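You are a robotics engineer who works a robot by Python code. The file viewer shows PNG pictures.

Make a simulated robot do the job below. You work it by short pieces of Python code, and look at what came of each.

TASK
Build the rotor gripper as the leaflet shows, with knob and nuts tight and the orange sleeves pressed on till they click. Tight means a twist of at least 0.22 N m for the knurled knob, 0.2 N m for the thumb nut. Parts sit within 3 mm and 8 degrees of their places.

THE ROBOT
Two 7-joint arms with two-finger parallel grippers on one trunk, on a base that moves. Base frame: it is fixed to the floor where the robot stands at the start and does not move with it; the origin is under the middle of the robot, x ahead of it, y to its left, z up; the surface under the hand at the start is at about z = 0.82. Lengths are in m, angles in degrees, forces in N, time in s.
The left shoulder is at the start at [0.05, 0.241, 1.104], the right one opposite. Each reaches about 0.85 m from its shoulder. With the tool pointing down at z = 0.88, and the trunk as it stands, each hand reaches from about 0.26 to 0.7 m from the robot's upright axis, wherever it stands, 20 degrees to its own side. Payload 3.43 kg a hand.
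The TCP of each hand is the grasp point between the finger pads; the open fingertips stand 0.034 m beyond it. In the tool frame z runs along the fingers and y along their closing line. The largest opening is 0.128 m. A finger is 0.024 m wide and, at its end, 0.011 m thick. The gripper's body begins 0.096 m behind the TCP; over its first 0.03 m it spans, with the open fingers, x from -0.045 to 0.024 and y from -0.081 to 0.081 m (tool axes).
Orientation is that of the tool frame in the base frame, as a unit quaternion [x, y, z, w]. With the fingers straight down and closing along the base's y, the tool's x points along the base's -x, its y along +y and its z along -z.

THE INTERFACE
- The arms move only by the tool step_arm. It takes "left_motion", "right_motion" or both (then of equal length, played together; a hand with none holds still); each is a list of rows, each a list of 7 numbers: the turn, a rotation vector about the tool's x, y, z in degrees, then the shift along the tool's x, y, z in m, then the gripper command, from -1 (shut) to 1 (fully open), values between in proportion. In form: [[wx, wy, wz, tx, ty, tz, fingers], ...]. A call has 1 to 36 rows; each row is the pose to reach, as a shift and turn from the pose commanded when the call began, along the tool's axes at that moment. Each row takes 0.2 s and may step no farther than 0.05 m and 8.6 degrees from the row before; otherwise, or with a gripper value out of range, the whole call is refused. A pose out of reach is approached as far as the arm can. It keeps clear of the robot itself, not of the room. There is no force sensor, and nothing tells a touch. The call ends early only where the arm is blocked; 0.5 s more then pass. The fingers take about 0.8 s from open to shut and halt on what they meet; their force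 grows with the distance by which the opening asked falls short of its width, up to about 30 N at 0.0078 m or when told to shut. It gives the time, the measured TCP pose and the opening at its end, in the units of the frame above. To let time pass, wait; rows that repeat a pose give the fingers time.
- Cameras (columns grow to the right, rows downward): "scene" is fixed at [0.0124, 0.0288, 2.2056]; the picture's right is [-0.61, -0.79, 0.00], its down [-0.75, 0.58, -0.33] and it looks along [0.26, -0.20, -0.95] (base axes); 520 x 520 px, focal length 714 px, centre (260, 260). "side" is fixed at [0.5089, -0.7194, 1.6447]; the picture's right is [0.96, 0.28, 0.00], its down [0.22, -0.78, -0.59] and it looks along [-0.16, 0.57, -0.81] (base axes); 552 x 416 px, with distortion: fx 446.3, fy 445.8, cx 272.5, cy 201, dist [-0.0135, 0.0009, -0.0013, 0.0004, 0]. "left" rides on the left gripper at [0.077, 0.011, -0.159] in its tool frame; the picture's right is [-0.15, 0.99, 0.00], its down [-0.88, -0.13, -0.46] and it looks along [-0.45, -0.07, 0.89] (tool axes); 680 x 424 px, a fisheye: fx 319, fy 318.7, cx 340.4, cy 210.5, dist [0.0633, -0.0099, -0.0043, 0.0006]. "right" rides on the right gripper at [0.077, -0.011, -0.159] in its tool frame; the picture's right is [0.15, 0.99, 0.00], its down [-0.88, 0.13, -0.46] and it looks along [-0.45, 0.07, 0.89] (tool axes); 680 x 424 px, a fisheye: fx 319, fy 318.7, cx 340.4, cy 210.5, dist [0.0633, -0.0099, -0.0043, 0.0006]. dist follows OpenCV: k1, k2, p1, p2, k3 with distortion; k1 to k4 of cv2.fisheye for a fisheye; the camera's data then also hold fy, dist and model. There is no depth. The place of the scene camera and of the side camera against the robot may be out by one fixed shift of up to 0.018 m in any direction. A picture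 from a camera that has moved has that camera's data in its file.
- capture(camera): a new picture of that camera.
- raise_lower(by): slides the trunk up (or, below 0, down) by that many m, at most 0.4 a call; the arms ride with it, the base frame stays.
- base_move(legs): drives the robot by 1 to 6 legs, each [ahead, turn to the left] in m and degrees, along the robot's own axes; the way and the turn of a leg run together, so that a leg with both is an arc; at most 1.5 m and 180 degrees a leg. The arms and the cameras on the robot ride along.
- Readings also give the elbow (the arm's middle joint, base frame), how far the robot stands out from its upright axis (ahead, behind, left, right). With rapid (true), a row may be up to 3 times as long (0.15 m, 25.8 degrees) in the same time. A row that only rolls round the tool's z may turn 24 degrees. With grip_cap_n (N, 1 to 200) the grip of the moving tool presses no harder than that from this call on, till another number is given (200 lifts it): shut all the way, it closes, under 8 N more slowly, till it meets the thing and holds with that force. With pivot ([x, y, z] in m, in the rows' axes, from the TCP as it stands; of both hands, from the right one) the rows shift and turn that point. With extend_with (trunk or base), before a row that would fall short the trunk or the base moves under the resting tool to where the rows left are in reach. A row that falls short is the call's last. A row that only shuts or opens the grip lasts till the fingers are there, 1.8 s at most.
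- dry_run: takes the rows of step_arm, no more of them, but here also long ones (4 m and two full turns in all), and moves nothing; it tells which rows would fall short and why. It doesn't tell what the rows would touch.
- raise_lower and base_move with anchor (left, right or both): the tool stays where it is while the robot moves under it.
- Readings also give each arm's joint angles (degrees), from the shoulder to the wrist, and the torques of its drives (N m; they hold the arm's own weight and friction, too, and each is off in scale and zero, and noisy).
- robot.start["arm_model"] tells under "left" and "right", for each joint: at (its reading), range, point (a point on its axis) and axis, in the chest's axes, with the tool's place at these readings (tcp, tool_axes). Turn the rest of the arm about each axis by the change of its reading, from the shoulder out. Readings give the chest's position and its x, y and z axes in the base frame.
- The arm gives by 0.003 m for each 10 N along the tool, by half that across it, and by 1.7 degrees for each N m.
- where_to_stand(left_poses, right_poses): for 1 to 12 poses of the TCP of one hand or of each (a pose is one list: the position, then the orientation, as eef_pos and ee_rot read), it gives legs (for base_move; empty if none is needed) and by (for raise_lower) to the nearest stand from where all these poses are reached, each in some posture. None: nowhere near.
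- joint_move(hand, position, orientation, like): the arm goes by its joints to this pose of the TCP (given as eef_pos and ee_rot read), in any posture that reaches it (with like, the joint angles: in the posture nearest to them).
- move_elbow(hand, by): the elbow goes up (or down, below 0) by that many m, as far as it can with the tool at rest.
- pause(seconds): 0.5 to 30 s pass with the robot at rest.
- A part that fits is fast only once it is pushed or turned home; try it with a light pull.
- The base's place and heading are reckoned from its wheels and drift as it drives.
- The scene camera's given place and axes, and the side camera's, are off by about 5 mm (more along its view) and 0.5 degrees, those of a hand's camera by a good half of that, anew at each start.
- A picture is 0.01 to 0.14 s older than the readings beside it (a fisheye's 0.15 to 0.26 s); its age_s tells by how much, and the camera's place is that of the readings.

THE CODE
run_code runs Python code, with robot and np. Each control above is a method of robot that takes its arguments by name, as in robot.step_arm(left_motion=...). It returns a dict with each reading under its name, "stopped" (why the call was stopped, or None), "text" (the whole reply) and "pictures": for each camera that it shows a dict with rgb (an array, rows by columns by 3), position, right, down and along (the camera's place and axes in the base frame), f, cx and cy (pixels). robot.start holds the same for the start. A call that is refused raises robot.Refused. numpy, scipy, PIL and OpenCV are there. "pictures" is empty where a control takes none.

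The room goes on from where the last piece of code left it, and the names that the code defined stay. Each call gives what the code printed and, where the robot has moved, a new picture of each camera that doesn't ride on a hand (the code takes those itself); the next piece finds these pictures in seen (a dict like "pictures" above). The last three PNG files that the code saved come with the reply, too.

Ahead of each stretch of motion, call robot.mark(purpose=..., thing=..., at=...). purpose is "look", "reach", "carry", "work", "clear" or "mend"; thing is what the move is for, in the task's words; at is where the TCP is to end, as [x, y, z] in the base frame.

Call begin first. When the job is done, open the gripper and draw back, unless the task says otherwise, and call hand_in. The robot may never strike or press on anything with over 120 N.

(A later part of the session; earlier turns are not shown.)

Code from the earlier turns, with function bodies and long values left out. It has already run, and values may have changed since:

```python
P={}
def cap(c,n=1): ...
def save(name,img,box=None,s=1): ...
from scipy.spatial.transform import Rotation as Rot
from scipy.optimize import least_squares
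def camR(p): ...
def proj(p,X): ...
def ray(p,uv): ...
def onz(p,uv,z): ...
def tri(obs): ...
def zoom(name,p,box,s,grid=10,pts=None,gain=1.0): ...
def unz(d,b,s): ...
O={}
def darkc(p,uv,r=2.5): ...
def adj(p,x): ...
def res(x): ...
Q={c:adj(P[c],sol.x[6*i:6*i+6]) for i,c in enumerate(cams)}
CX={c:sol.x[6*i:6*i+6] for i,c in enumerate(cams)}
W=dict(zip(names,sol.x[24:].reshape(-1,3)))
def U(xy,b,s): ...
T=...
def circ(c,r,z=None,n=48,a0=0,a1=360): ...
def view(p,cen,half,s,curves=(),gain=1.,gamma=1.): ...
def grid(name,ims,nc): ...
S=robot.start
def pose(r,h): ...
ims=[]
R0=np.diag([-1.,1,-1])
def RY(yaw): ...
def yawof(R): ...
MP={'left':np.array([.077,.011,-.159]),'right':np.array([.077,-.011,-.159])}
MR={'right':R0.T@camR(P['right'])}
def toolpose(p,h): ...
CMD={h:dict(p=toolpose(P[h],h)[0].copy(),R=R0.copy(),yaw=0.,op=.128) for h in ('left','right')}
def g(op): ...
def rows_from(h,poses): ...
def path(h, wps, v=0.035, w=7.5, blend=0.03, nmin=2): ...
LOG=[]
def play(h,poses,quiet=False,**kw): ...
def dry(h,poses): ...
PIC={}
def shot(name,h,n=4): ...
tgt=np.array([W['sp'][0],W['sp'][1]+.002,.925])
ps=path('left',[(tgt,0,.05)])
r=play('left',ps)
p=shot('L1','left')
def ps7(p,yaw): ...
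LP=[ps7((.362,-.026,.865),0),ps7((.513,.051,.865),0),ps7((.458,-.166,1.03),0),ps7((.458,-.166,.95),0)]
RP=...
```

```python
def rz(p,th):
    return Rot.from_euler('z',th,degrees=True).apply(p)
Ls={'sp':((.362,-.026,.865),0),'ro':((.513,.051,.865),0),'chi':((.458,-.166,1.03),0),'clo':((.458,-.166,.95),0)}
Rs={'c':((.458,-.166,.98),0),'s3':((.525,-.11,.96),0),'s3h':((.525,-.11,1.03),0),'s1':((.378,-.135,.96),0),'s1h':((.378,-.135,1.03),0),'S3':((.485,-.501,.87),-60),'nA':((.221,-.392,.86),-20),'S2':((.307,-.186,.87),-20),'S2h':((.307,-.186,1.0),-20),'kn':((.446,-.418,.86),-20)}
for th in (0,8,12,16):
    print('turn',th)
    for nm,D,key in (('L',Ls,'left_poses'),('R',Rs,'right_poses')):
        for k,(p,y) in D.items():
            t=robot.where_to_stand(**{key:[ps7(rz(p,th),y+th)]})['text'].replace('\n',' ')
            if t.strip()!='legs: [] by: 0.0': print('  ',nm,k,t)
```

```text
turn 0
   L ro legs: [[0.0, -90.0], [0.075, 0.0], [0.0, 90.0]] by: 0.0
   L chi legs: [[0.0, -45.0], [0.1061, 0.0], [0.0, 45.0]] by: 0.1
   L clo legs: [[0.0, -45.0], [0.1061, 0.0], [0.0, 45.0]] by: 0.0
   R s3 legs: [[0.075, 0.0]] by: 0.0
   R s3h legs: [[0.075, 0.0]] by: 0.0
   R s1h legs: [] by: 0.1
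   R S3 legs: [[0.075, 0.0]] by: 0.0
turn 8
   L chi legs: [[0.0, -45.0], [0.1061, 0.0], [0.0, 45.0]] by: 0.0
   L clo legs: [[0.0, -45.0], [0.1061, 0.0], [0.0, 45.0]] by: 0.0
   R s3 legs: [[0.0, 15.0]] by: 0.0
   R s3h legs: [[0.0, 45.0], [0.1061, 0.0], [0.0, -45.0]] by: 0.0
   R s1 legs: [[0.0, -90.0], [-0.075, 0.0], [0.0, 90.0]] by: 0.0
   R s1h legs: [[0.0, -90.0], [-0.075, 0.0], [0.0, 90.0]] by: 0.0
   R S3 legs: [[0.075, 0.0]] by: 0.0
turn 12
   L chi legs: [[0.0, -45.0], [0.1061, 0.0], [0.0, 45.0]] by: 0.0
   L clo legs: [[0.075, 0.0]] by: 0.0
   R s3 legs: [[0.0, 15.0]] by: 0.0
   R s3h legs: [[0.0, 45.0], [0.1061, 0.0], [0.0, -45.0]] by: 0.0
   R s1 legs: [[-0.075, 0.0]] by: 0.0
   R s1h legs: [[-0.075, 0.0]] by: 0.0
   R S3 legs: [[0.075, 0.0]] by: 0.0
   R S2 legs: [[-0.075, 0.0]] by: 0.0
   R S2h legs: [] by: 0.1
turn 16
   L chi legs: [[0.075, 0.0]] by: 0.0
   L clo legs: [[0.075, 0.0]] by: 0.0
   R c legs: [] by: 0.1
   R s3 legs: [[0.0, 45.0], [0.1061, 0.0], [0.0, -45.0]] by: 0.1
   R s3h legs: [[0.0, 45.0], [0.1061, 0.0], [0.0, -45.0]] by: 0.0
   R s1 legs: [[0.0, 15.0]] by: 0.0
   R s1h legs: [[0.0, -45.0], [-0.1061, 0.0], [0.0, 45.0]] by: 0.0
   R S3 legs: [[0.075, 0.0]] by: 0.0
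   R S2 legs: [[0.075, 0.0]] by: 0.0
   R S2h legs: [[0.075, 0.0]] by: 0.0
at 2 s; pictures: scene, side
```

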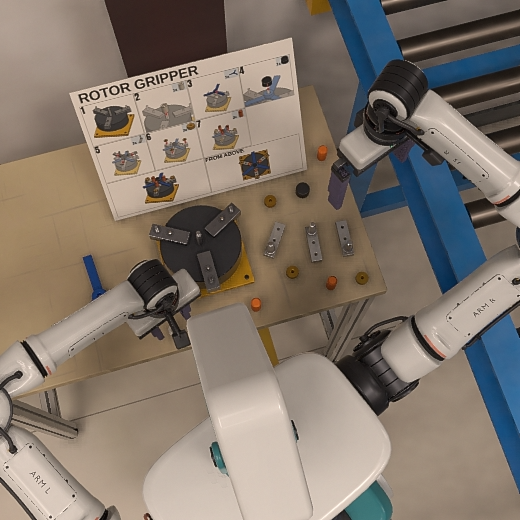

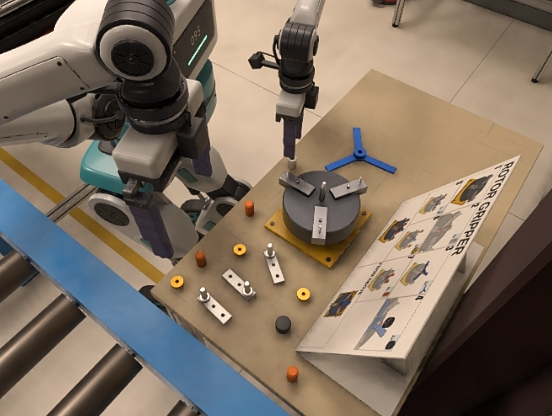

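```python
def dry2(pl,pr):
    n=max(len(pl),len(pr)); pl=pl+[pl[-1]]*(n-len(pl)); pr=pr+[pr[-1]]*(n-len(pr))
    return robot.dry_run(left_motion=rows_from('left',pl),right_motion=rows_from('right',pr))['text']
hold_r=[(CMD['right']['p'],0,.128)]
away=[(np.array([.40,.25,1.05]),0,.05)]
for th,ah in ((6,0),(10,0),(14,0),(18,0),(10,.04)):
    print('turn',th,'ahead',ah)
    for k,(p,y) in Ls.items():
        t=dry2([(np.array([.40,-.02,1.03]),0,.05),(rz(p,th)-[ah,0,0],y+th,.05)],hold_r)
        if 'short' in t: print('  L',k,t[:150])
    for k,(p,y) in Rs.items():
        t=dry2(away,hold_r+[(np.array([.42,-.25,1.03]),-20,.05),(rz(p,th)-[ah,0,0],min(y,-20),.05)])
        if 'short' in t: print('  R',k,t[:150])
```

```text
turn 6 ahead 0
  R c right hand would fall short: row 3 (row 3: joint 1, 2 at its end (1 is at the shoulder); short by 0.029 m and 0.0 degrees; another posture of the arm 
  R s3 right hand would fall short: row 3 (row 3: joint 1, 2 at its end (1 is at the shoulder); short by 0.119 m and 0.0 degrees; another posture of the arm 
  R s3h right hand would fall short: row 3 (row 3: joint 1, 2 at its end (1 is at the shoulder); short by 0.119 m and 0.0 degrees; another posture of the arm 
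  R s1 right hand would fall short: row 3 (row 3: joint 1, 2 at its end (1 is at the shoulder); short by 0.016 m and 0.0 degrees; another posture of the arm 
  R s1h right hand would fall short: row 3 (row 3: joint 1, 2 at its end (1 is at the shoulder); short by 0.02 m and 0.0 degrees; the last pose is in reach wi
turn 10 ahead 0
  R c right hand would fall short: row 3 (row 3: joint 1, 2 at its end (1 is at the shoulder); short by 0.063 m and 0.0 degrees; the last pose is in reach w
  R s3 right hand would fall short: row 3 (row 3: joint 1, 2 at its end (1 is at the shoulder); short by 0.153 m and 0.0 degrees; another posture of the arm 
  R s3h right hand would fall short: row 3 (row 3: joint 1, 2 at its end (1 is at the shoulder); short by 0.152 m and 0.0 degrees; another posture of the arm 
  R s1 right hand would fall short: row 3 (row 3: joint 1, 2 at its end (1 is at the shoulder); short by 0.049 m and 0.0 degrees; the last pose is in reach w
  R s1h right hand would fall short: row 3 (row 3: joint 2 at its end (1 is at the shoulder); short by 0.052 m and 0.0 degrees; the last pose is in reach with
turn 14 ahead 0
  R c right hand would fall short: row 3 (row 3: joint 1, 2 at its end (1 is at the shoulder); short by 0.097 m and 0.0 degrees; the last pose is in reach w
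  R s3 right hand would fall short: row 3 (row 3: joint 1, 2 at its end (1 is at the shoulder); short by 0.185 m and 0.0 degrees; another posture of the arm 
  R s3h right hand would fall short: row 3 (row 3: joint 1, 2 at its end (1 is at the shoulder); short by 0.185 m and 0.0 degrees; another posture of the arm 
  R s1 right hand would fall short: row 3 (row 3: joint 1, 2 at its end (1 is at the shoulder); short by 0.079 m and 0.0 degrees; the last pose is in reach w
  R s1h right hand would fall short: row 3 (row 3: joint 1, 2 at its end (1 is at the shoulder); short by 0.081 m and 0.0 degrees; the last pose is in reach w
  R S3 right hand would fall short: row 3 (row 3: joint 1, 2 at its end (1 is at the shoulder); short by 0.009 m and 1.0 degrees; another posture of the arm 
  R S2 right hand would fall short: row 3 (row 3: joint 1, 2 at its end (1 is at the shoulder); short by 0.011 m and 0.0 degrees; the last pose is in reach w
turn 18 ahead 0
  R c right hand would fall short: row 3 (row 3: joint 1, 2 at its end (1 is at the shoulder); short by 0.129 m and 0.0 degrees; the last pose is in reach w
  R s3 right hand would fall short: row 3 (row 3: joint 1, 2 at its end (1 is at the shoulder); short by 0.218 m and 0.0 degrees; another posture of the arm 
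  R s3h right hand would fall short: row 3 (row 3: joint 1, 2 at its end (1 is at the shoulder); short by 0.218 m and 0.0 degrees; another posture of the arm 
  R s1 right hand would fall short: row 3 (row 3: joint 1, 2 at its end (1 is at the shoulder); short by 0.109 m and 0.0 degrees; the last pose is in reach w
  R s1h right hand would fall short: row 3 (row 3: joint 1, 2 at its end (1 is at the shoulder); short by 0.11 m and 0.0 degrees; the last pose is in reach wi
  R S3 right hand would fall short: row 3 (row 3: joint 1, 2 at its end (1 is at the shoulder); short by 0.046 m and 7.0 degrees; another posture of the arm 
  R S2 right hand would fall short: row 3 (row 3: joint 1, 2 at its end (1 is at the shoulder); short by 0.04 m and 0.0 degrees; no clear posture reaches the
  R S2h right hand would fall short: row 3 (row 3: joint 1, 2 at its end (1 is at the shoulder); short by 0.021 m and 0.0 degrees; the last pose is in reach w
  R kn right hand would fall short: row 3 (row 3: joint 1, 2 at its end (1 is at the shoulder); short by 0.008 m and 0.0 degrees; another posture of the arm 
turn 10 ahead 0.04
  R c right hand would fall short: row 3 (row 3: joint 1, 2 at its end (1 is at the shoulder); short by 0.045 m and 0.0 degrees; the last pose is in reach w
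  R s3 right hand would fall short: row 3 (row 3: joint 1, 2 at its end (1 is at the shoulder); short by 0.134 m and 0.0 degrees; another posture of the arm 
  R s3h right hand would fall short: row 3 (row 3: joint 1, 2 at its end (1 is at the shoulder); short by 0.133 m and 0.0 degrees; another posture of the arm 
  R s1 right hand would fall short: row 3 (row 3: joint 1, 2 at its end (1 is at the shoulder); short by 0.039 m and 0.0 degrees; no clear posture reaches th
  R s1h right hand would fall short: row 3 (row 3: joint 1, 2 at its end (1 is at the shoulder); short by 0.042 m and 0.0 degrees; the last pose is in reach w
at 2 s; pictures: scene, side
```

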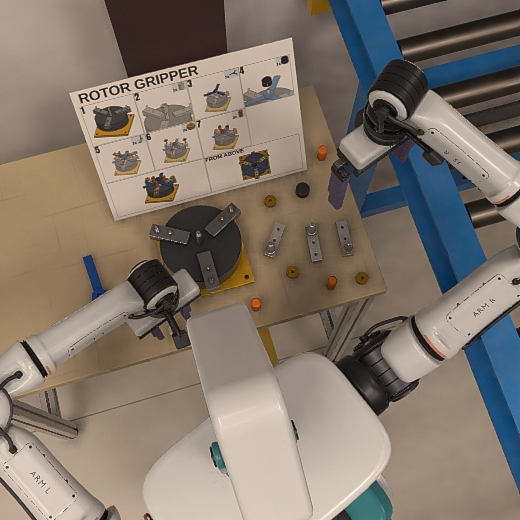

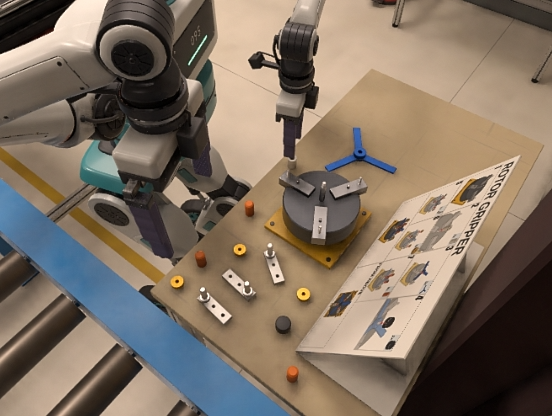

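```python
AM=robot.start['arm_model']; CH=np.array([0,0,1.104])
def fk(h,q,ch=CH):
    m=AM[h]; R=np.eye(3); t=np.zeros(3); pts=[];ax=[]
    for i in range(7):
        a=np.array(m['axis'][i],float); a/=np.linalg.norm(a); p=np.array(m['point'][i],float)
        pts.append(R@p+t+ch); ax.append(R@a)
        Ri=Rot.from_rotvec(a*np.radians(q[i]-m['at'][i])).as_matrix()
        t=R@(p-Ri@p)+t; R=R@Ri
    return R@np.array(m['tcp'])+t+ch,R@np.array(m['tool_axes']).T,np.array(pts),np.array(ax)
def ik(h,p,yaw,q0,ch=CH,wq=1e-5):
    lo,hi=np.array(AM[h]['range']).T
    def f(q):
        x,R,_,_=fk(h,q,ch); return np.r_[x-p,.2*Rot.from_matrix(R@RY(yaw).T).as_rotvec(),wq*(q-q0)]
    s=least_squares(f,np.clip(q0,lo+1,hi-1),bounds=(lo,hi)); return s.x,np.linalg.norm(s.fun[:6])
print(fk('left',LOG[-1][2]['left_joint angles'])[0],CMD['left']['p'])
rng=np.random.default_rng(0)
lo,hi=np.array(AM['right']['range']).T
for tp,yw in (((.47,-.36,.96),-12),((.48,-.08,.98),0)):
    sols=[]
    for i in range(40):
        q,e=ik('right',np.array(tp),yw,rng.uniform(lo,hi))
        if e<1e-3: sols.append(q)
    for q in sorted(sols,key=lambda q:q[0]): print(np.round(q),fk('right',q)[2][3])
    print()
```

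```text
[ 0.3621 -0.0253  0.9251] [ 0.3621 -0.0244  0.925 ]
[-66. 119.  74.  94. 102. -95.  44.] [ 0.2064 -0.5019  1.1677]
[-65. 119.  74.  94. 102. -94.  44.] [ 0.2062 -0.5017  1.169 ]
[-34. 137.  23.  94. 129. -70.  33.] [ 0.1963 -0.4459  1.2861]
[ -31.  146.   12.   94.  -40.   63. -155.] [ 0.1995 -0.4108  1.317 ]
[  76.   57.  -53.   94.   83. -115.   45.] [ 0.2303 -0.492   1.0713]
[  76.   57.  -53.   94.   83. -115.   45.] [ 0.2303 -0.492   1.0713]
[  76.   57.  -53.   94.   83. -115.   45.] [ 0.2303 -0.492   1.0713]
[  76.   57.  -53.   94.   83. -115.   45.] [ 0.2303 -0.492   1.0713]
[  76.   57.  -53.   94.   83. -115.   45.] [ 0.2303 -0.492   1.0713]
[  76.   57.  -53.   94.  -97.  115. -135.] [ 0.2303 -0.492   1.0714]
[  76.   57.  -53.   94.  -97.  115. -135.] [ 0.2303 -0.492   1.0714]
[  81.   58.  -60.   94.  -94.  112. -135.] [ 0.2262 -0.4963  1.0848]
[  93.   61.  -78.   94.   93. -105.   45.] [ 0.2172 -0.5026  1.1175]
[ 101.   61.  -89.   94.   96. -101.   45.] [ 0.2125 -0.5038  1.1372]
[128. -23. 126.  94.  55.  73. 138.] [ 0.2868 -0.1351  1.2747]
[128. -23. 126.  94.  55.  73. 138.] [ 0.2868 -0.1351  1.2748]
[128. -23. 126.  94.  55.  73. 138.] [ 0.2868 -0.1351  1.2748]
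[ 128.  -23.  126.   94. -125.  -73.  -42.] [ 0.2867 -0.1351  1.2748]
[ 128.  -23.  126.   94. -125.  -73.  -42.] [ 0.2867 -0.1351  1.2748]
[138. -14. 142.  94.  38.  63. 148.] [ 0.2643 -0.1792  1.3201]
[ 140.  -11.  146.   94. -147.  -60.  -28.] [ 0.2578 -0.1944  1.33  ]
[141. -10. 147.  94.  32.  60. 153.] [ 0.2561 -0.1987  1.3324]
[141. -10. 147.  94.  32.  60. 153.] [ 0.2561 -0.1987  1.3324]
[141. -10. 147.  94.  32.  60. 153.] [ 0.2561 -0.1987  1.3324]

[  86.   18.  -63.   86.   84. -115.   66.] [ 0.35   -0.3207  1.0911]
[  86.   18.  -63.   86.   84. -115.   66.] [ 0.35   -0.3207  1.0911]
[  86.   18.  -63.   86.   84. -115.   66.] [ 0.35   -0.3207  1.0911]
[  86.   18.  -63.   86.   84. -115.   66.] [ 0.35   -0.3207  1.0912]
[  86.   18.  -63.   86.  -96.  115. -114.] [ 0.35   -0.3207  1.0912]
[  95.   21.  -77.   86.   94. -105.   66.] [ 0.3443 -0.3357  1.1347]
[104.  22. -90.  86. 103. -96.  65.] [ 0.3349 -0.3406  1.1777]
[ 107.   22.  -93.   86.  -75.   95. -116.] [ 0.3324 -0.3404  1.1869]
[ 112.   22. -101.   86.  111.  -89.   62.] [ 0.3248 -0.3375  1.212 ]
[ 115.   21. -104.   86.  113.  -87.   62.] [ 0.3213 -0.3353  1.2224]
[ 121.   19. -114.   86.  -59.   81. -122.] [ 0.3094 -0.3248  1.253 ]
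[ 127.   16. -123.   86.  128.  -75.   55.] [ 0.297  -0.3101  1.2792]
[ 134.   11. -133.   86.  -41.   69. -132.] [ 0.2804 -0.2854  1.3075]
[ 137.    8. -138.   86.  -35.   67. -135.] [ 0.2722 -0.2713  1.319 ]
at 2 s; pictures: none, as the robot has not moved
```

```python
p=PIC['L1']
for uv in [(450,112),(905,215),(1297,510)]: print('foot',onz(p,np.array(uv)/2,0.))
for uv in [(545,45),(490,20),(600,20)]: print('wheel',onz(p,np.array(uv)/2,0.08))
for uv in [(930,135),(1075,178),(820,50),(850,110)]: print('wheelR',onz(P['right'],np.array(uv)/2,0.08))
print('conv foot',onz(P['right'],(287,102),0))
for k,(pp,y) in Rs.items():
    m=rz(pp,9)*[1,-1,1]
    t=dry2([(np.array([.42,.2,1.03]),20,.05),(m,20,.05)],hold_r)
    if 'short' in t: print('  mirrored',k,t[:250])
ims=[]
for nm,op in (('left0',.128),('L1',.05)):
    c=PIC[nm]; tp,R=toolpose(c,'left')
    for sg in (-1,1):
        cen=tp+R@np.array([0,sg*op/2,.03]); uv=proj(c,cen)[0].astype(int)
        c2=dict(c); c2['rgb']=(255*(c['f32']/255)**.6).astype(np.uint8)
        ims.append(zoom(None,c2,(uv[0]-32,uv[1]-32,uv[0]+32,uv[1]+32),10,pts=proj(c,[tp+R@np.array([x,sg*op/2,.034]) for x in(-.012,.012)])))
grid('a.png',ims,2)
zoom('b.png',PIC['L1'],(0,80,380,320),3.6)
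```

```text
foot [ 0.2097 -0.3936  0.    ]
foot [0.4969 0.3446 0.    ]
foot [1.388  1.6467 0.    ]
wheel [ 0.1477 -0.1993  0.08  ]
wheel [ 0.0909 -0.275   0.08  ]
wheel [ 0.1266 -0.1124  0.08  ]
wheelR [0.1671 0.0622 0.08  ]
wheelR [0.1673 0.4108 0.08  ]
wheelR [ 0.056  -0.1846  0.08  ]
wheelR [ 0.1562 -0.1065  0.08  ]
conv foot [ 0.4323 -0.6129  0.    ]
at 2 s; pictures: scene, side, a.png, b.png
```

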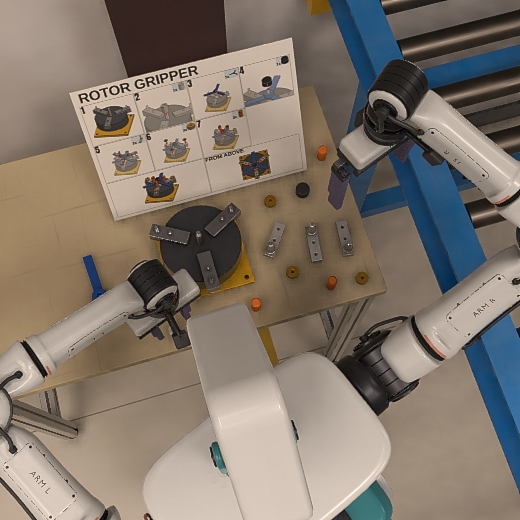

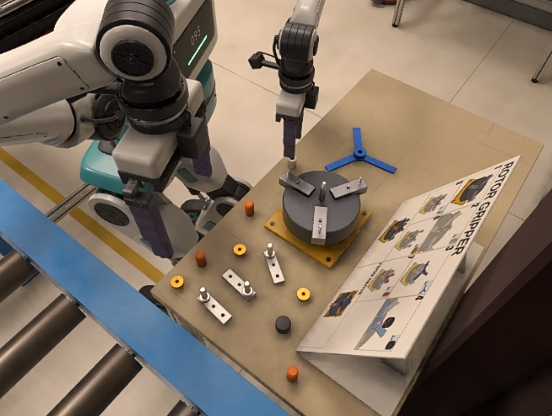

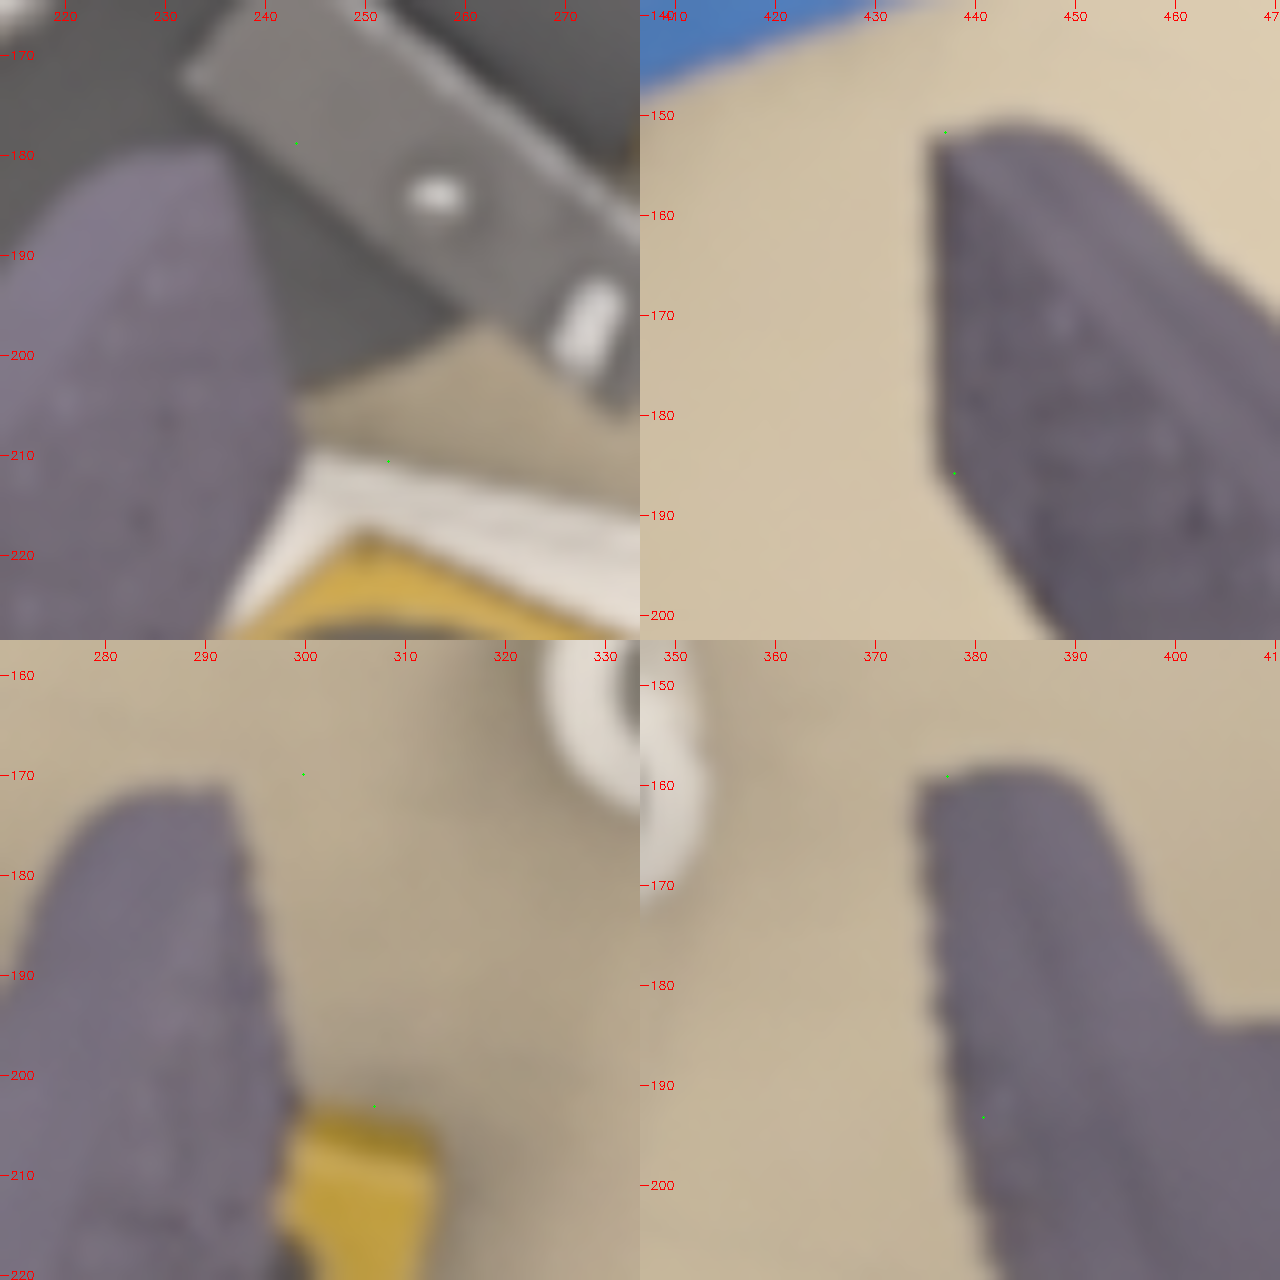

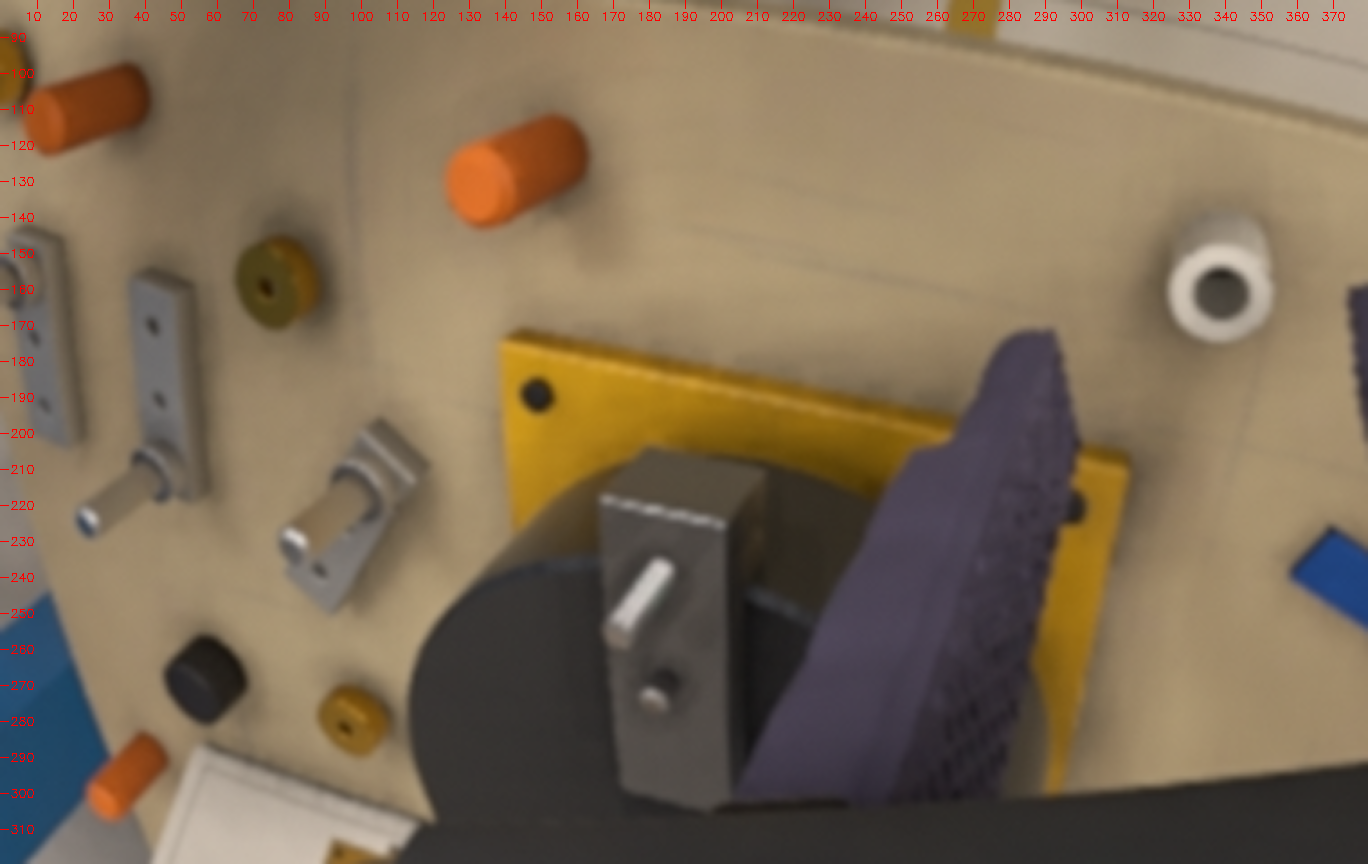

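```python
OB={'left0':dict(O['left']),'right0':dict(O['right']),'scene0':dict(O['scene']),'side0':dict(O['side'])}
OB['L1']=unz(dict(nB=(266,287),nC=(346,728),j2e=(153,326),j2m=(159,400),j1m=(34,338),j1e=(44,405),B1=(538,395),sp=(1221,293),p1=(654,697),S2=(481,186),j3t=(294,545),j2t=(88,522),s1t=(617,633)),(0,80),3.6)
for k,rr in dict(nB=3,nC=3,j2e=3,j2m=3,B1=6,sp=9).items(): OB['L1'][k]=darkc(PIC['L1'],OB['L1'][k],rr)
for k in ['cst','s1t','s2t','s3t','c1a','c1b','c2a','c3a','c3b']:
    for c,uv in T[k]: OB[c+'0'][k]=uv
# fingertip corners: (pic, sx, sy, opening, uv)
FO=[('left0',1,-1,.128,(235.8,179.0)),('left0',-1,-1,.128,(244.5,210.5)),('left0',1,1,.128,(435.0,152.0)),('left0',-1,1,.128,(436.0,186.3)),
    ('L1',1,-1,.05,(292.5,170.8)),('L1',-1,-1,.05,(299.8,203)),('L1',1,1,.05,(373.7,159.2)),('L1',-1,1,.05,(377.5,193))]
ims=[]
c=PIC['right0']; tp,R=toolpose(c,'right')
for sg in (-1,1):
    cen=tp+R@np.array([0,sg*.064,.03]); uv=proj(c,cen)[0].astype(int)
    c2=dict(c); c2['rgb']=(255*(c['f32']/255)**.6).astype(np.uint8)
    ims.append(zoom(None,c2,(uv[0]-32,uv[1]-32,uv[0]+32,uv[1]+32),10,pts=proj(c,[tp+R@np.array([x,sg*.064,.034]) for x in(-.012,.012)])))
grid('a.png',ims,2)
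def sig(k):
    if k[0] in 'nB' or k in('sp','ro') or (k[0]=='j' and k[2] in 'em'): return .2
    return .7
def handcam(p,he,n=np.zeros(6),D=None):
    h=p['hand']; tp,R=toolpose(p,h)
    if D is not None:
        Rd=Rot.from_rotvec(D[3:]).as_matrix(); tp=Rd@tp+D[:3]; R=Rd@R
    tp=tp+n[:3]; R=Rot.from_rotvec(n[3:]).as_matrix()@R
    q=dict(p); q['position']=tp+R@(MP[h]+he[:3]); Rc=R@Rot.from_rotvec(he[3:]).as_matrix()@MR[h]
    q['right'],q['down'],q['along']=Rc.T; q['tp']=tp;q['tR']=R; return q
HE={'left':np.zeros(6),'right':np.zeros(6)}; FG=np.array([.0008,.034,.012]); DD=np.zeros(6); OLD=set(); NZ={}
SIG={}
def BA(verbose=True,sn=(.0003,.06)):
    global FG,DD
    pics=list(OB); hp=[n for n in pics if 'hand' in PIC[n]]
    nm=sorted({k for c in OB for k in OB[c] if sum(k in OB[d] for d in OB)>1})
    x0=np.r_[HE['left'],HE['right'],CX['scene'],CX['side'],FG,DD,np.ravel([NZ.get(n,np.zeros(6)) for n in hp]),np.ravel([W[k] for k in nm])]
    o=33+6*len(hp); ix={k:i for i,k in enumerate(nm)}
    pre={n:([k for k in OB[n] if k in ix]) for n in pics}
    def cams(x):
        C={}
        for n in pics:
            if n in hp:
                i=hp.index(n); C[n]=handcam(PIC[n],x[:6] if PIC[n]['hand']=='left' else x[6:12],x[33+6*i:39+6*i],x[27:33] if n in OLD else None)
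            else: C[n]=adj(PIC[n],x[12:18] if n.startswith('scene') else x[18:24])
        return C
    def f(x):
        C=cams(x);X=x[o:].reshape(-1,3);r=[]
        for n in pics:
            ks=pre[n]
            if ks: r.append(((proj(C[n],X[[ix[k] for k in ks]])-np.array([OB[n][k] for k in ks]))/np.array([SIG.get((n,k),sig(k)) for k in ks])[:,None]).ravel())
        for n,sx,sy,op,uv in FO:
            r.append((proj(C[n],C[n]['tp']+C[n]['tR']@np.array([sx*x[26],sy*(op/2+x[24]),x[25]]))[0]-uv)/.6)
        s=np.r_[[.002]*3,[np.radians(.25)]*3]; s2=np.r_[[.012]*3,[np.radians(.6)]*3]
        r+=[x[:6]/s,x[6:12]/s,x[12:18]/s2,x[18:24]/s2,(x[24:27]-[.0005,.034,.012])/[.001,.0007,.0007],x[27:33]/[.005,.005,.0003,.0005,.0005,.02]]
        r.append((x[33:o].reshape(-1,6)/np.r_[[sn[0]]*3,[np.radians(sn[1])]*3]).ravel())
        return np.concatenate(r)
    s=least_squares(f,x0,loss='soft_l1',x_scale=.001,f_scale=1.5); x=s.x
    sd=np.sqrt(np.diag(np.linalg.inv(s.jac.T@s.jac)))
    HE['left'],HE['right'],CX['scene'],CX['side'],FG,DD=x[:6],x[6:12],x[12:18],x[18:24],x[24:27],x[27:33]
    for i,n in enumerate(hp): NZ[n]=x[33+6*i:39+6*i]
    for k in nm: W[k]=x[o+3*ix[k]:o+3*ix[k]+3]
    Q.update(cams(x))
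    sc=np.r_[[1000]*3,[57.3]*3]
    print('cost',s.cost,len(s.fun)-len(x))
    print('HE L',np.round(x[:6]*sc,2),np.round(sd[:6]*sc,2)); print('HE R',np.round(x[6:12]*sc,2),np.round(sd[6:12]*sc,2)); print('FG',FG,'DD',np.round(DD*sc,2))
    if verbose:
        for n in hp: print(n,np.round(NZ[n]*sc,2))
        for k in nm: print(k,W[k],np.round(sd[o+3*ix[k]:o+3*ix[k]+3]*1000,1),[np.round(proj(Q[n],W[k])[0]-OB[n][k],1).tolist() for n in pics if k in OB[n]])
    else:
        for n in pics:
            for k in pre[n]:
                e=proj(Q[n],W[k])[0]-OB[n][k]
                if np.linalg.norm(e)>3*SIG.get((n,k),sig(k)): print('  outlier',n,k,e)
BA()
```

```text
cost 27.812635259596732 171
HE L [ 0.7   2.38  1.96 -0.15 -0.52 -0.28] [0.67 0.54 1.28 0.12 0.14 0.13]
HE R [-1.4   2.54  2.57  0.07  0.14 -0.08] [1.55 1.69 1.66 0.16 0.18 0.14]
FG [0.0012 0.0335 0.0118] DD [ 0.  0. -0.  0.  0.  0.]
left0 [ 0.07 -0.    0.11 -0.01 -0.02  0.01]
right0 [ 0.03  0.04 -0.04 -0.01  0.01  0.  ]
L1 [-0.1  -0.05 -0.07  0.02  0.   -0.01]
B1 [ 0.3667 -0.2049  0.8329] [0.8 0.7 1.7] [[0.1, -0.0], [-0.0, -0.0], [0.1, 0.1], [0.2, -0.0], [-0.1, -0.0]]
B2 [ 0.4186 -0.0705  0.8336] [1.  0.7 3.4] [[0.0, -0.0], [0.0, -0.1]]
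B3 [ 0.5011 -0.2565  0.8332] [1.1 1.  2. ] [[-0.0, -0.0], [0.0, -0.0]]
S1 [ 0.2518 -0.3307  0.8553] [1.1 1.2 2.3] [[-0.4, -0.1], [0.1, 0.2], [-0.4, 0.3], [-0.1, 0.5]]
S2 [ 0.3081 -0.1832  0.8546] [0.8 0.9 1.9] [[-0.2, 0.1], [0.2, -0.1], [-0.2, 0.3], [-0.1, 0.3], [0.0, 0.1]]
S3 [ 0.4868 -0.4979  0.8577] [1.6 1.6 2.3] [[-0.1, -0.3], [0.0, 0.6], [0.0, 0.4], [-0.0, 0.2]]
c1a [ 0.4415 -0.142   0.9109] [1.1 1.  2.3] [[-0.3, -0.3], [-0.4, 0.1], [0.4, 0.1]]
c1b [ 0.4325 -0.1665  0.9111] [1.1 1.  2.3] [[0.1, -0.1], [0.2, -0.2], [0.1, -0.1]]
c2a [ 0.4505 -0.1891  0.911 ] [1.1 1.1 2.2] [[-0.1, 0.4], [-0.1, 0.4], [-0.2, 0.1]]
c3a [ 0.4709 -0.1387  0.9096] [1.1 1.  2.3] [[-0.1, -0.1], [-0.2, -0.1], [-0.1, 0.1]]
c3b [ 0.4864 -0.1582  0.9115] [1.2 1.  2.3] [[-0.0, 0.0], [-0.0, 0.1], [0.0, 0.0]]
cst [ 0.459  -0.1629  0.9573] [1.1 1.  2.1] [[0.1, -0.1], [0.1, -0.4], [-0.1, -0.1]]
j1e [ 0.333  -0.4284  0.8303] [1.1 1.3 1.9] [[-0.1, 0.1], [0.1, -0.2], [-0.0, -0.0], [0.0, 0.0], [0.0, 0.0]]
j1m [ 0.3097 -0.4165  0.8302] [1.1 1.2 1.9] [[-0.0, -0.0], [-0.1, 0.1], [0.0, -0.1], [0.0, -0.1], [0.0, -0.1]]
j1t [ 0.2882 -0.405   0.8686] [1.2 1.4 2.3] [[-0.1, -0.3], [0.0, 0.3], [-0.1, 0.2]]
j2e [ 0.3198 -0.3473  0.8299] [1.  1.1 1.8] [[0.0, -0.1], [-0.0, 0.1], [0.1, -0.0], [-0.1, -0.0], [0.0, 0.0]]
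j2m [ 0.343  -0.3596  0.8303] [1.  1.1 1.8] [[0.1, -0.2], [0.0, 0.0], [-0.0, -0.1], [0.0, 0.0], [-0.0, 0.0]]
j2t [ 0.3638 -0.3702  0.869 ] [1.1 1.3 1.9] [[-0.2, -0.1], [0.3, 0.7], [-0.2, 0.3], [0.0, -0.3]]
j3e [ 0.4102 -0.3202  0.8303] [1.  1.  1.8] [[0.0, -0.0], [0.0, -0.1], [0.1, -0.1], [0.0, -0.0]]
j3m [ 0.3955 -0.2981  0.8303] [1.  0.9 1.8] [[0.0, 0.1], [0.1, 0.1], [0.1, 0.1], [-0.0, 0.0]]
j3t [ 0.3824 -0.278   0.8687] [1.  1.1 1.8] [[-0.2, 0.4], [0.3, -0.1], [-0.1, 0.0], [0.1, -0.2]]
kn [ 0.4478 -0.4144  0.8391] [1.4 1.4 2.3] [[-0.2, -0.1], [0.2, 0.3], [-0.0, 0.2], [-0.0, 0.3]]
nA [ 0.2232 -0.3891  0.8337] [1.1 1.2 1.9] [[-0.1, 0.2], [0.1, -0.1], [-0.1, 0.0], [-0.0, 0.1]]
nB [ 0.3189 -0.2851  0.8339] [0.9 0.9 1.7] [[0.0, -0.1], [-0.0, 0.1], [0.0, -0.1], [0.0, 0.0], [-0.0, -0.0]]
nC [ 0.4695 -0.345   0.8348] [1.1 1.1 1.7] [[-0.0, 0.3], [-0.2, -0.1], [-0.0, 0.2], [-0.1, -0.2], [0.1, 0.1]]
p1 [ 0.4035 -0.1418  0.9182] [0.9 0.7 1.7] [[-0.0, -0.1], [-0.1, 0.3], [-0.0, -0.1], [0.3, -0.2], [-0.1, -0.2]]
p2 [ 0.469  -0.2234  0.9174] [1.2 1.1 2.1] [[0.2, -0.1], [-0.8, -0.1], [0.1, 0.0], [0.1, -1.0]]
p3 [ 0.5064 -0.1259  0.9162] [1.2 1.  2.3] [[-0.0, 0.1], [0.0, 0.2], [0.0, 0.0]]
ro [0.5139 0.0538 0.8365] [1.1 0.7 2. ] [[-0.0, 0.2], [0.1, -0.1], [-0.0, 0.0], [-0.1, 0.1]]
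s1t [ 0.3793 -0.1321  0.9321] [0.9 0.8 1.7] [[-0.1, -0.5], [-0.0, -0.3], [0.2, 0.2], [0.1, 0.1]]
s2t [ 0.4724 -0.2474  0.9306] [1.2 1.2 2.1] [[-0.2, 0.1], [-0.1, 0.4], [0.1, 0.1]]
s3t [ 0.5255 -0.1076  0.9305] [1.4 1.  2.3] [[0.1, 0.3], [-0.5, 0.1]]
sp [ 0.363  -0.0235  0.8498] [0.7 0.4 1.8] [[-0.1, -0.1], [-0.1, -0.1], [-0.2, 0.0], [0.1, -0.1], [-0.0, 0.0]]
at 2 s; pictures: a.png
```

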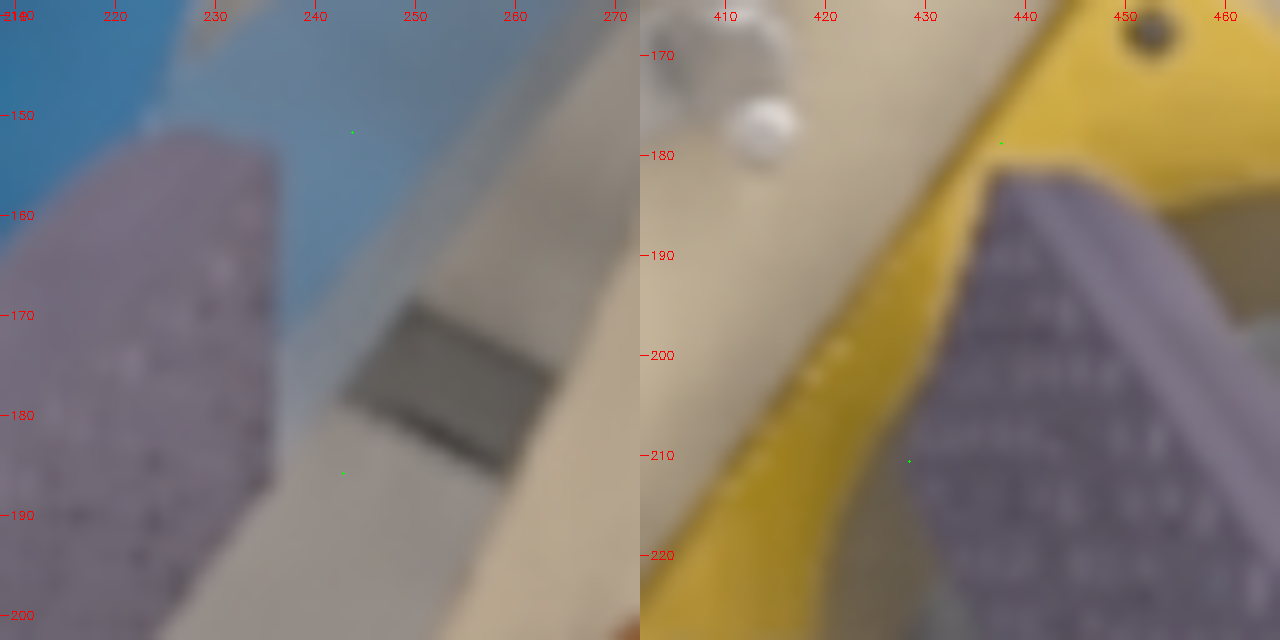

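```python
FO+=[('right0',1,-1,.128,(236.2,153.6)),('right0',-1,-1,.128,(236,187.2)),('right0',1,1,.128,(436.3,181)),('right0',-1,1,.128,(427.5,212))]
BA(False); print(W['sp'])
OFF={'left':np.array([.0007,-.0009,-.0003]),'right':np.zeros(3)}
tgt=np.r_[W['sp'][:2],.866]
robot.mark(purpose='reach',thing='white spacer',at=tgt.tolist())
r=play('left',path('left',[(tgt-OFF['left'],0,.04)],v=.025))
r=play('left',[(CMD['left']['p'],0,0.)])
p=shot('L2','left')
zoom('a.png',p,(240,110,440,270),6)
```

```text
cost 29.229166573182997 179
HE L [ 0.61  2.64  2.   -0.12 -0.51 -0.17] [0.66 0.48 1.27 0.11 0.14 0.1 ]
HE R [-0.09  3.17  2.59  0.08  0.1   0.05] [0.65 0.58 1.18 0.13 0.14 0.1 ]
FG [0.0012 0.0335 0.0117] DD [-0. -0.  0.  0.  0. -0.]
[ 0.363  -0.0235  0.85  ]
t 3.5 stopped None meas-cmd mm [ 1.6 -1.6 16.3] rot [ 0.92 -0.92  0.34] op 0.0406
  q [108.0, 7.3, -105.1, 102.5, -75.4, 75.2, -88.8] tau [1.22, -2.39, -3.7, 0.86, -0.03, -1.85, 0.01] chest [-0.0017, 0.0006, 1.1024]
t 4.2 stopped None meas-cmd mm [ 1.8 -1.8 17. ] rot [ 0.11 -0.57  0.11] op 0.0
  q [107.9, 8.0, -104.9, 102.8, -75.3, 74.8, -89.4] tau [-0.14, -2.93, -3.25, 1.47, -0.11, -1.91, -0.01] chest [-0.0014, 0.0007, 1.1031]
L2 cam-derived tool - cmd mm [ 2.72 -1.17 19.58] rot [ 0.19 -0.67  0.08]
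at 4 s; pictures: scene, side, a.png
```

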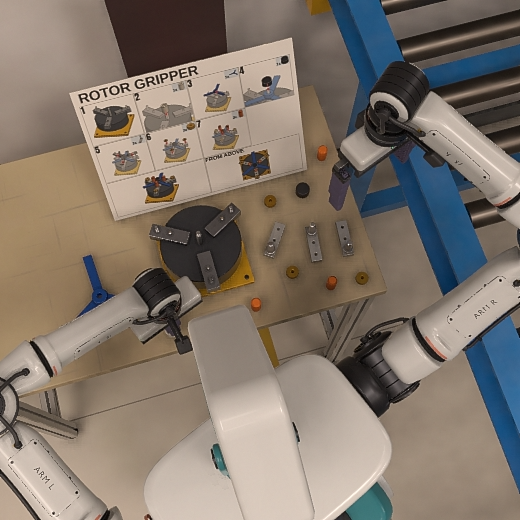

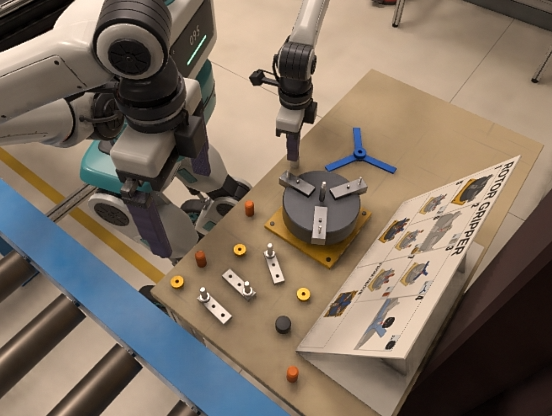

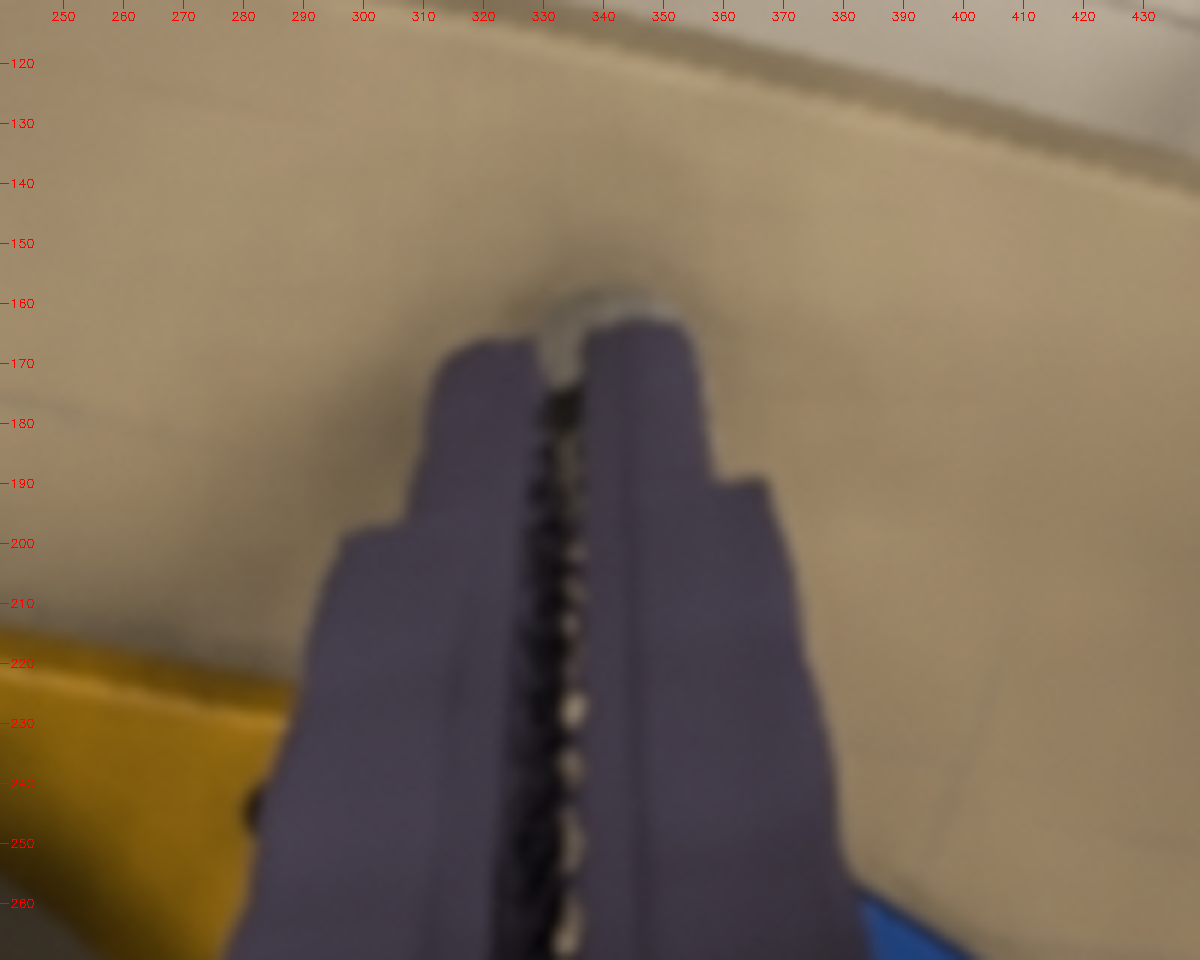

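```python
for l in LOG[-3:]: print(l[2]['text']); print(l[1]['p'])
def jac(h,q):
    x,R,pts,ax=fk(h,q); return np.array([np.r_[np.cross(a,x-p),a] for p,a in zip(pts,ax)]).T
t0=np.array(LOG[0][2]['left_joint torques'])
for l in LOG[-2:]:
    J=jac('left',l[2]['left_joint angles']); dt=np.array(l[2]['left_joint torques'])-t0
    w,*_=np.linalg.lstsq(J.T,-dt,rcond=None); print('ext wrench at TCP',w,J.T@w+dt, fk('left',l[2]['left_joint angles'])[0])
s2=cap('side',4); sc2=cap('scene',4)
a=zoom(None,PIC['side1'],(245,60,345,210),6); b=zoom(None,s2,(245,60,345,210),6)
grid('a.png',[a,b],2)
save('b.png',PIC['L2']['rgb'],s=2)
```

```text
t: 2.3
left_eef_pos: [0.3628, -0.0258, 0.925]
left_ee_rot: [-0.001, 1.0, -0.001, 0.001]
left_opening: 0.0501
left_joint angles: [111.1, 9.0, -100.7, 102.3, -71.0, 79.0, -90.4]
left_joint torques: [11.86, 2.16, 5.55, -1.07, 0.0, -0.07, 0.05]
left_elbow: [0.3389, 0.2692, 1.212]
right_eef_pos: [0.3003, -0.4091, 1.1737]
right_ee_rot: [0.001, 1.0, 0.001, 0.001]
right_opening: 0.128
right_joint angles: [10.2, 126.0, 19.8, 98.2, -47.3, 110.4, -160.5]
right_joint torques: [4.97, 5.71, 3.45, -3.98, 0.07, 0.1, 0.02]
right_elbow: [0.0359, -0.4871, 1.2924]
left joints allow a turn about the tool's z of: [80.0, -300.0]
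trunk travel left (down, up): [-0.275, 0.126]
robot x, y, heading: [0.0016, -0.0014, -0.3]
stands out: [0.413, 0.28, 0.324, 0.559]
chest position: [0.0002, -0.0009, 1.103]
chest axes: [[1.0, 0.0, 0.0], [0.0, 1.0, 0.0], [0.0, 0.0, 1.0]]
[ 0.3621 -0.0244  0.925 ]
t: 3.5
left_eef_pos: [0.3639, -0.0242, 0.8826]
left_ee_rot: [-0.003, 1.0, 0.008, 0.008]
left_opening: 0.0406
left_joint angles: [108.0, 7.3, -105.1, 102.5, -75.4, 75.2, -88.8]
left_joint torques: [1.22, -2.39, -3.7, 0.86, -0.03, -1.85, 0.01]
left_elbow: [0.3468, 0.2639, 1.1931]
right_eef_pos: [0.2994, -0.4094, 1.1727]
right_ee_rot: [0.0, 1.0, 0.001, 0.002]
right_opening: 0.128
right_joint angles: [10.2, 125.9, 19.7, 98.4, -47.4, 110.3, -160.5]
right_joint torques: [5.38, 5.8, 3.49, -4.1, 0.06, 0.18, 0.01]
right_elbow: [0.0353, -0.4883, 1.2884]
left joints allow a turn about the tool's z of: [80.0, -290.0]
trunk travel left (down, up): [-0.275, 0.126]
robot x, y, heading: [0.0016, -0.0014, -0.3]
stands out: [0.414, 0.28, 0.319, 0.559]
chest position: [-0.0017, 0.0006, 1.1024]
chest axes: [[1.0, 0.0001, 0.0025], [-0.0001, 1.0, -0.0003], [-0.0025, 0.0003, 1.0]]
[ 0.3623 -0.0226  0.8663]
t: 4.2
left_eef_pos: [0.3641, -0.0244, 0.8833]
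left_ee_rot: [-0.001, 1.0, 0.001, 0.005]
left_opening: 0.0
left_joint angles: [107.9, 8.0, -104.9, 102.8, -75.3, 74.8, -89.4]
left_joint torques: [-0.14, -2.93, -3.25, 1.47, -0.11, -1.91, -0.01]
left_elbow: [0.3493, 0.2631, 1.1947]
right_eef_pos: [0.2993, -0.4093, 1.1728]
right_ee_rot: [0.0, 1.0, 0.001, 0.002]
right_opening: 0.128
right_joint angles: [10.2, 126.0, 19.8, 98.2, -47.3, 110.4, -160.5]
right_joint torques: [4.75, 5.77, 3.56, -4.26, 0.1, 0.2, 0.01]
right_elbow: [0.0353, -0.4883, 1.2884]
left joints allow a turn about the tool's z of: [80.0, -290.0]
trunk travel left (down, up): [-0.275, 0.126]
robot x, y, heading: [0.0016, -0.0014, -0.3]
stands out: [0.414, 0.28, 0.322, 0.558]
chest position: [-0.0014, 0.0007, 1.1031]
chest axes: [[1.0, 0.0, 0.0026], [0.0, 1.0, -0.0005], [-0.0026, 0.0005, 1.0]]
[ 0.3623 -0.0226  0.8663]
ext wrench at TCP [-1.6862  7.6855 36.4083 -0.5513  0.0759 -0.0694] [ 0.3759 -0.1005 -0.3698  0.0001  0.3338 -0.3852 -0.1038] [ 0.3649 -0.0252  0.8826]
ext wrench at TCP [-0.3387  8.4002 38.274  -0.1356  0.0278  0.0697] [-0.0389  0.0102  0.0385 -0.     -0.0343  0.0397  0.0108] [ 0.3652 -0.0247  0.8837]
at 4 s; pictures: a.png, b.png
```

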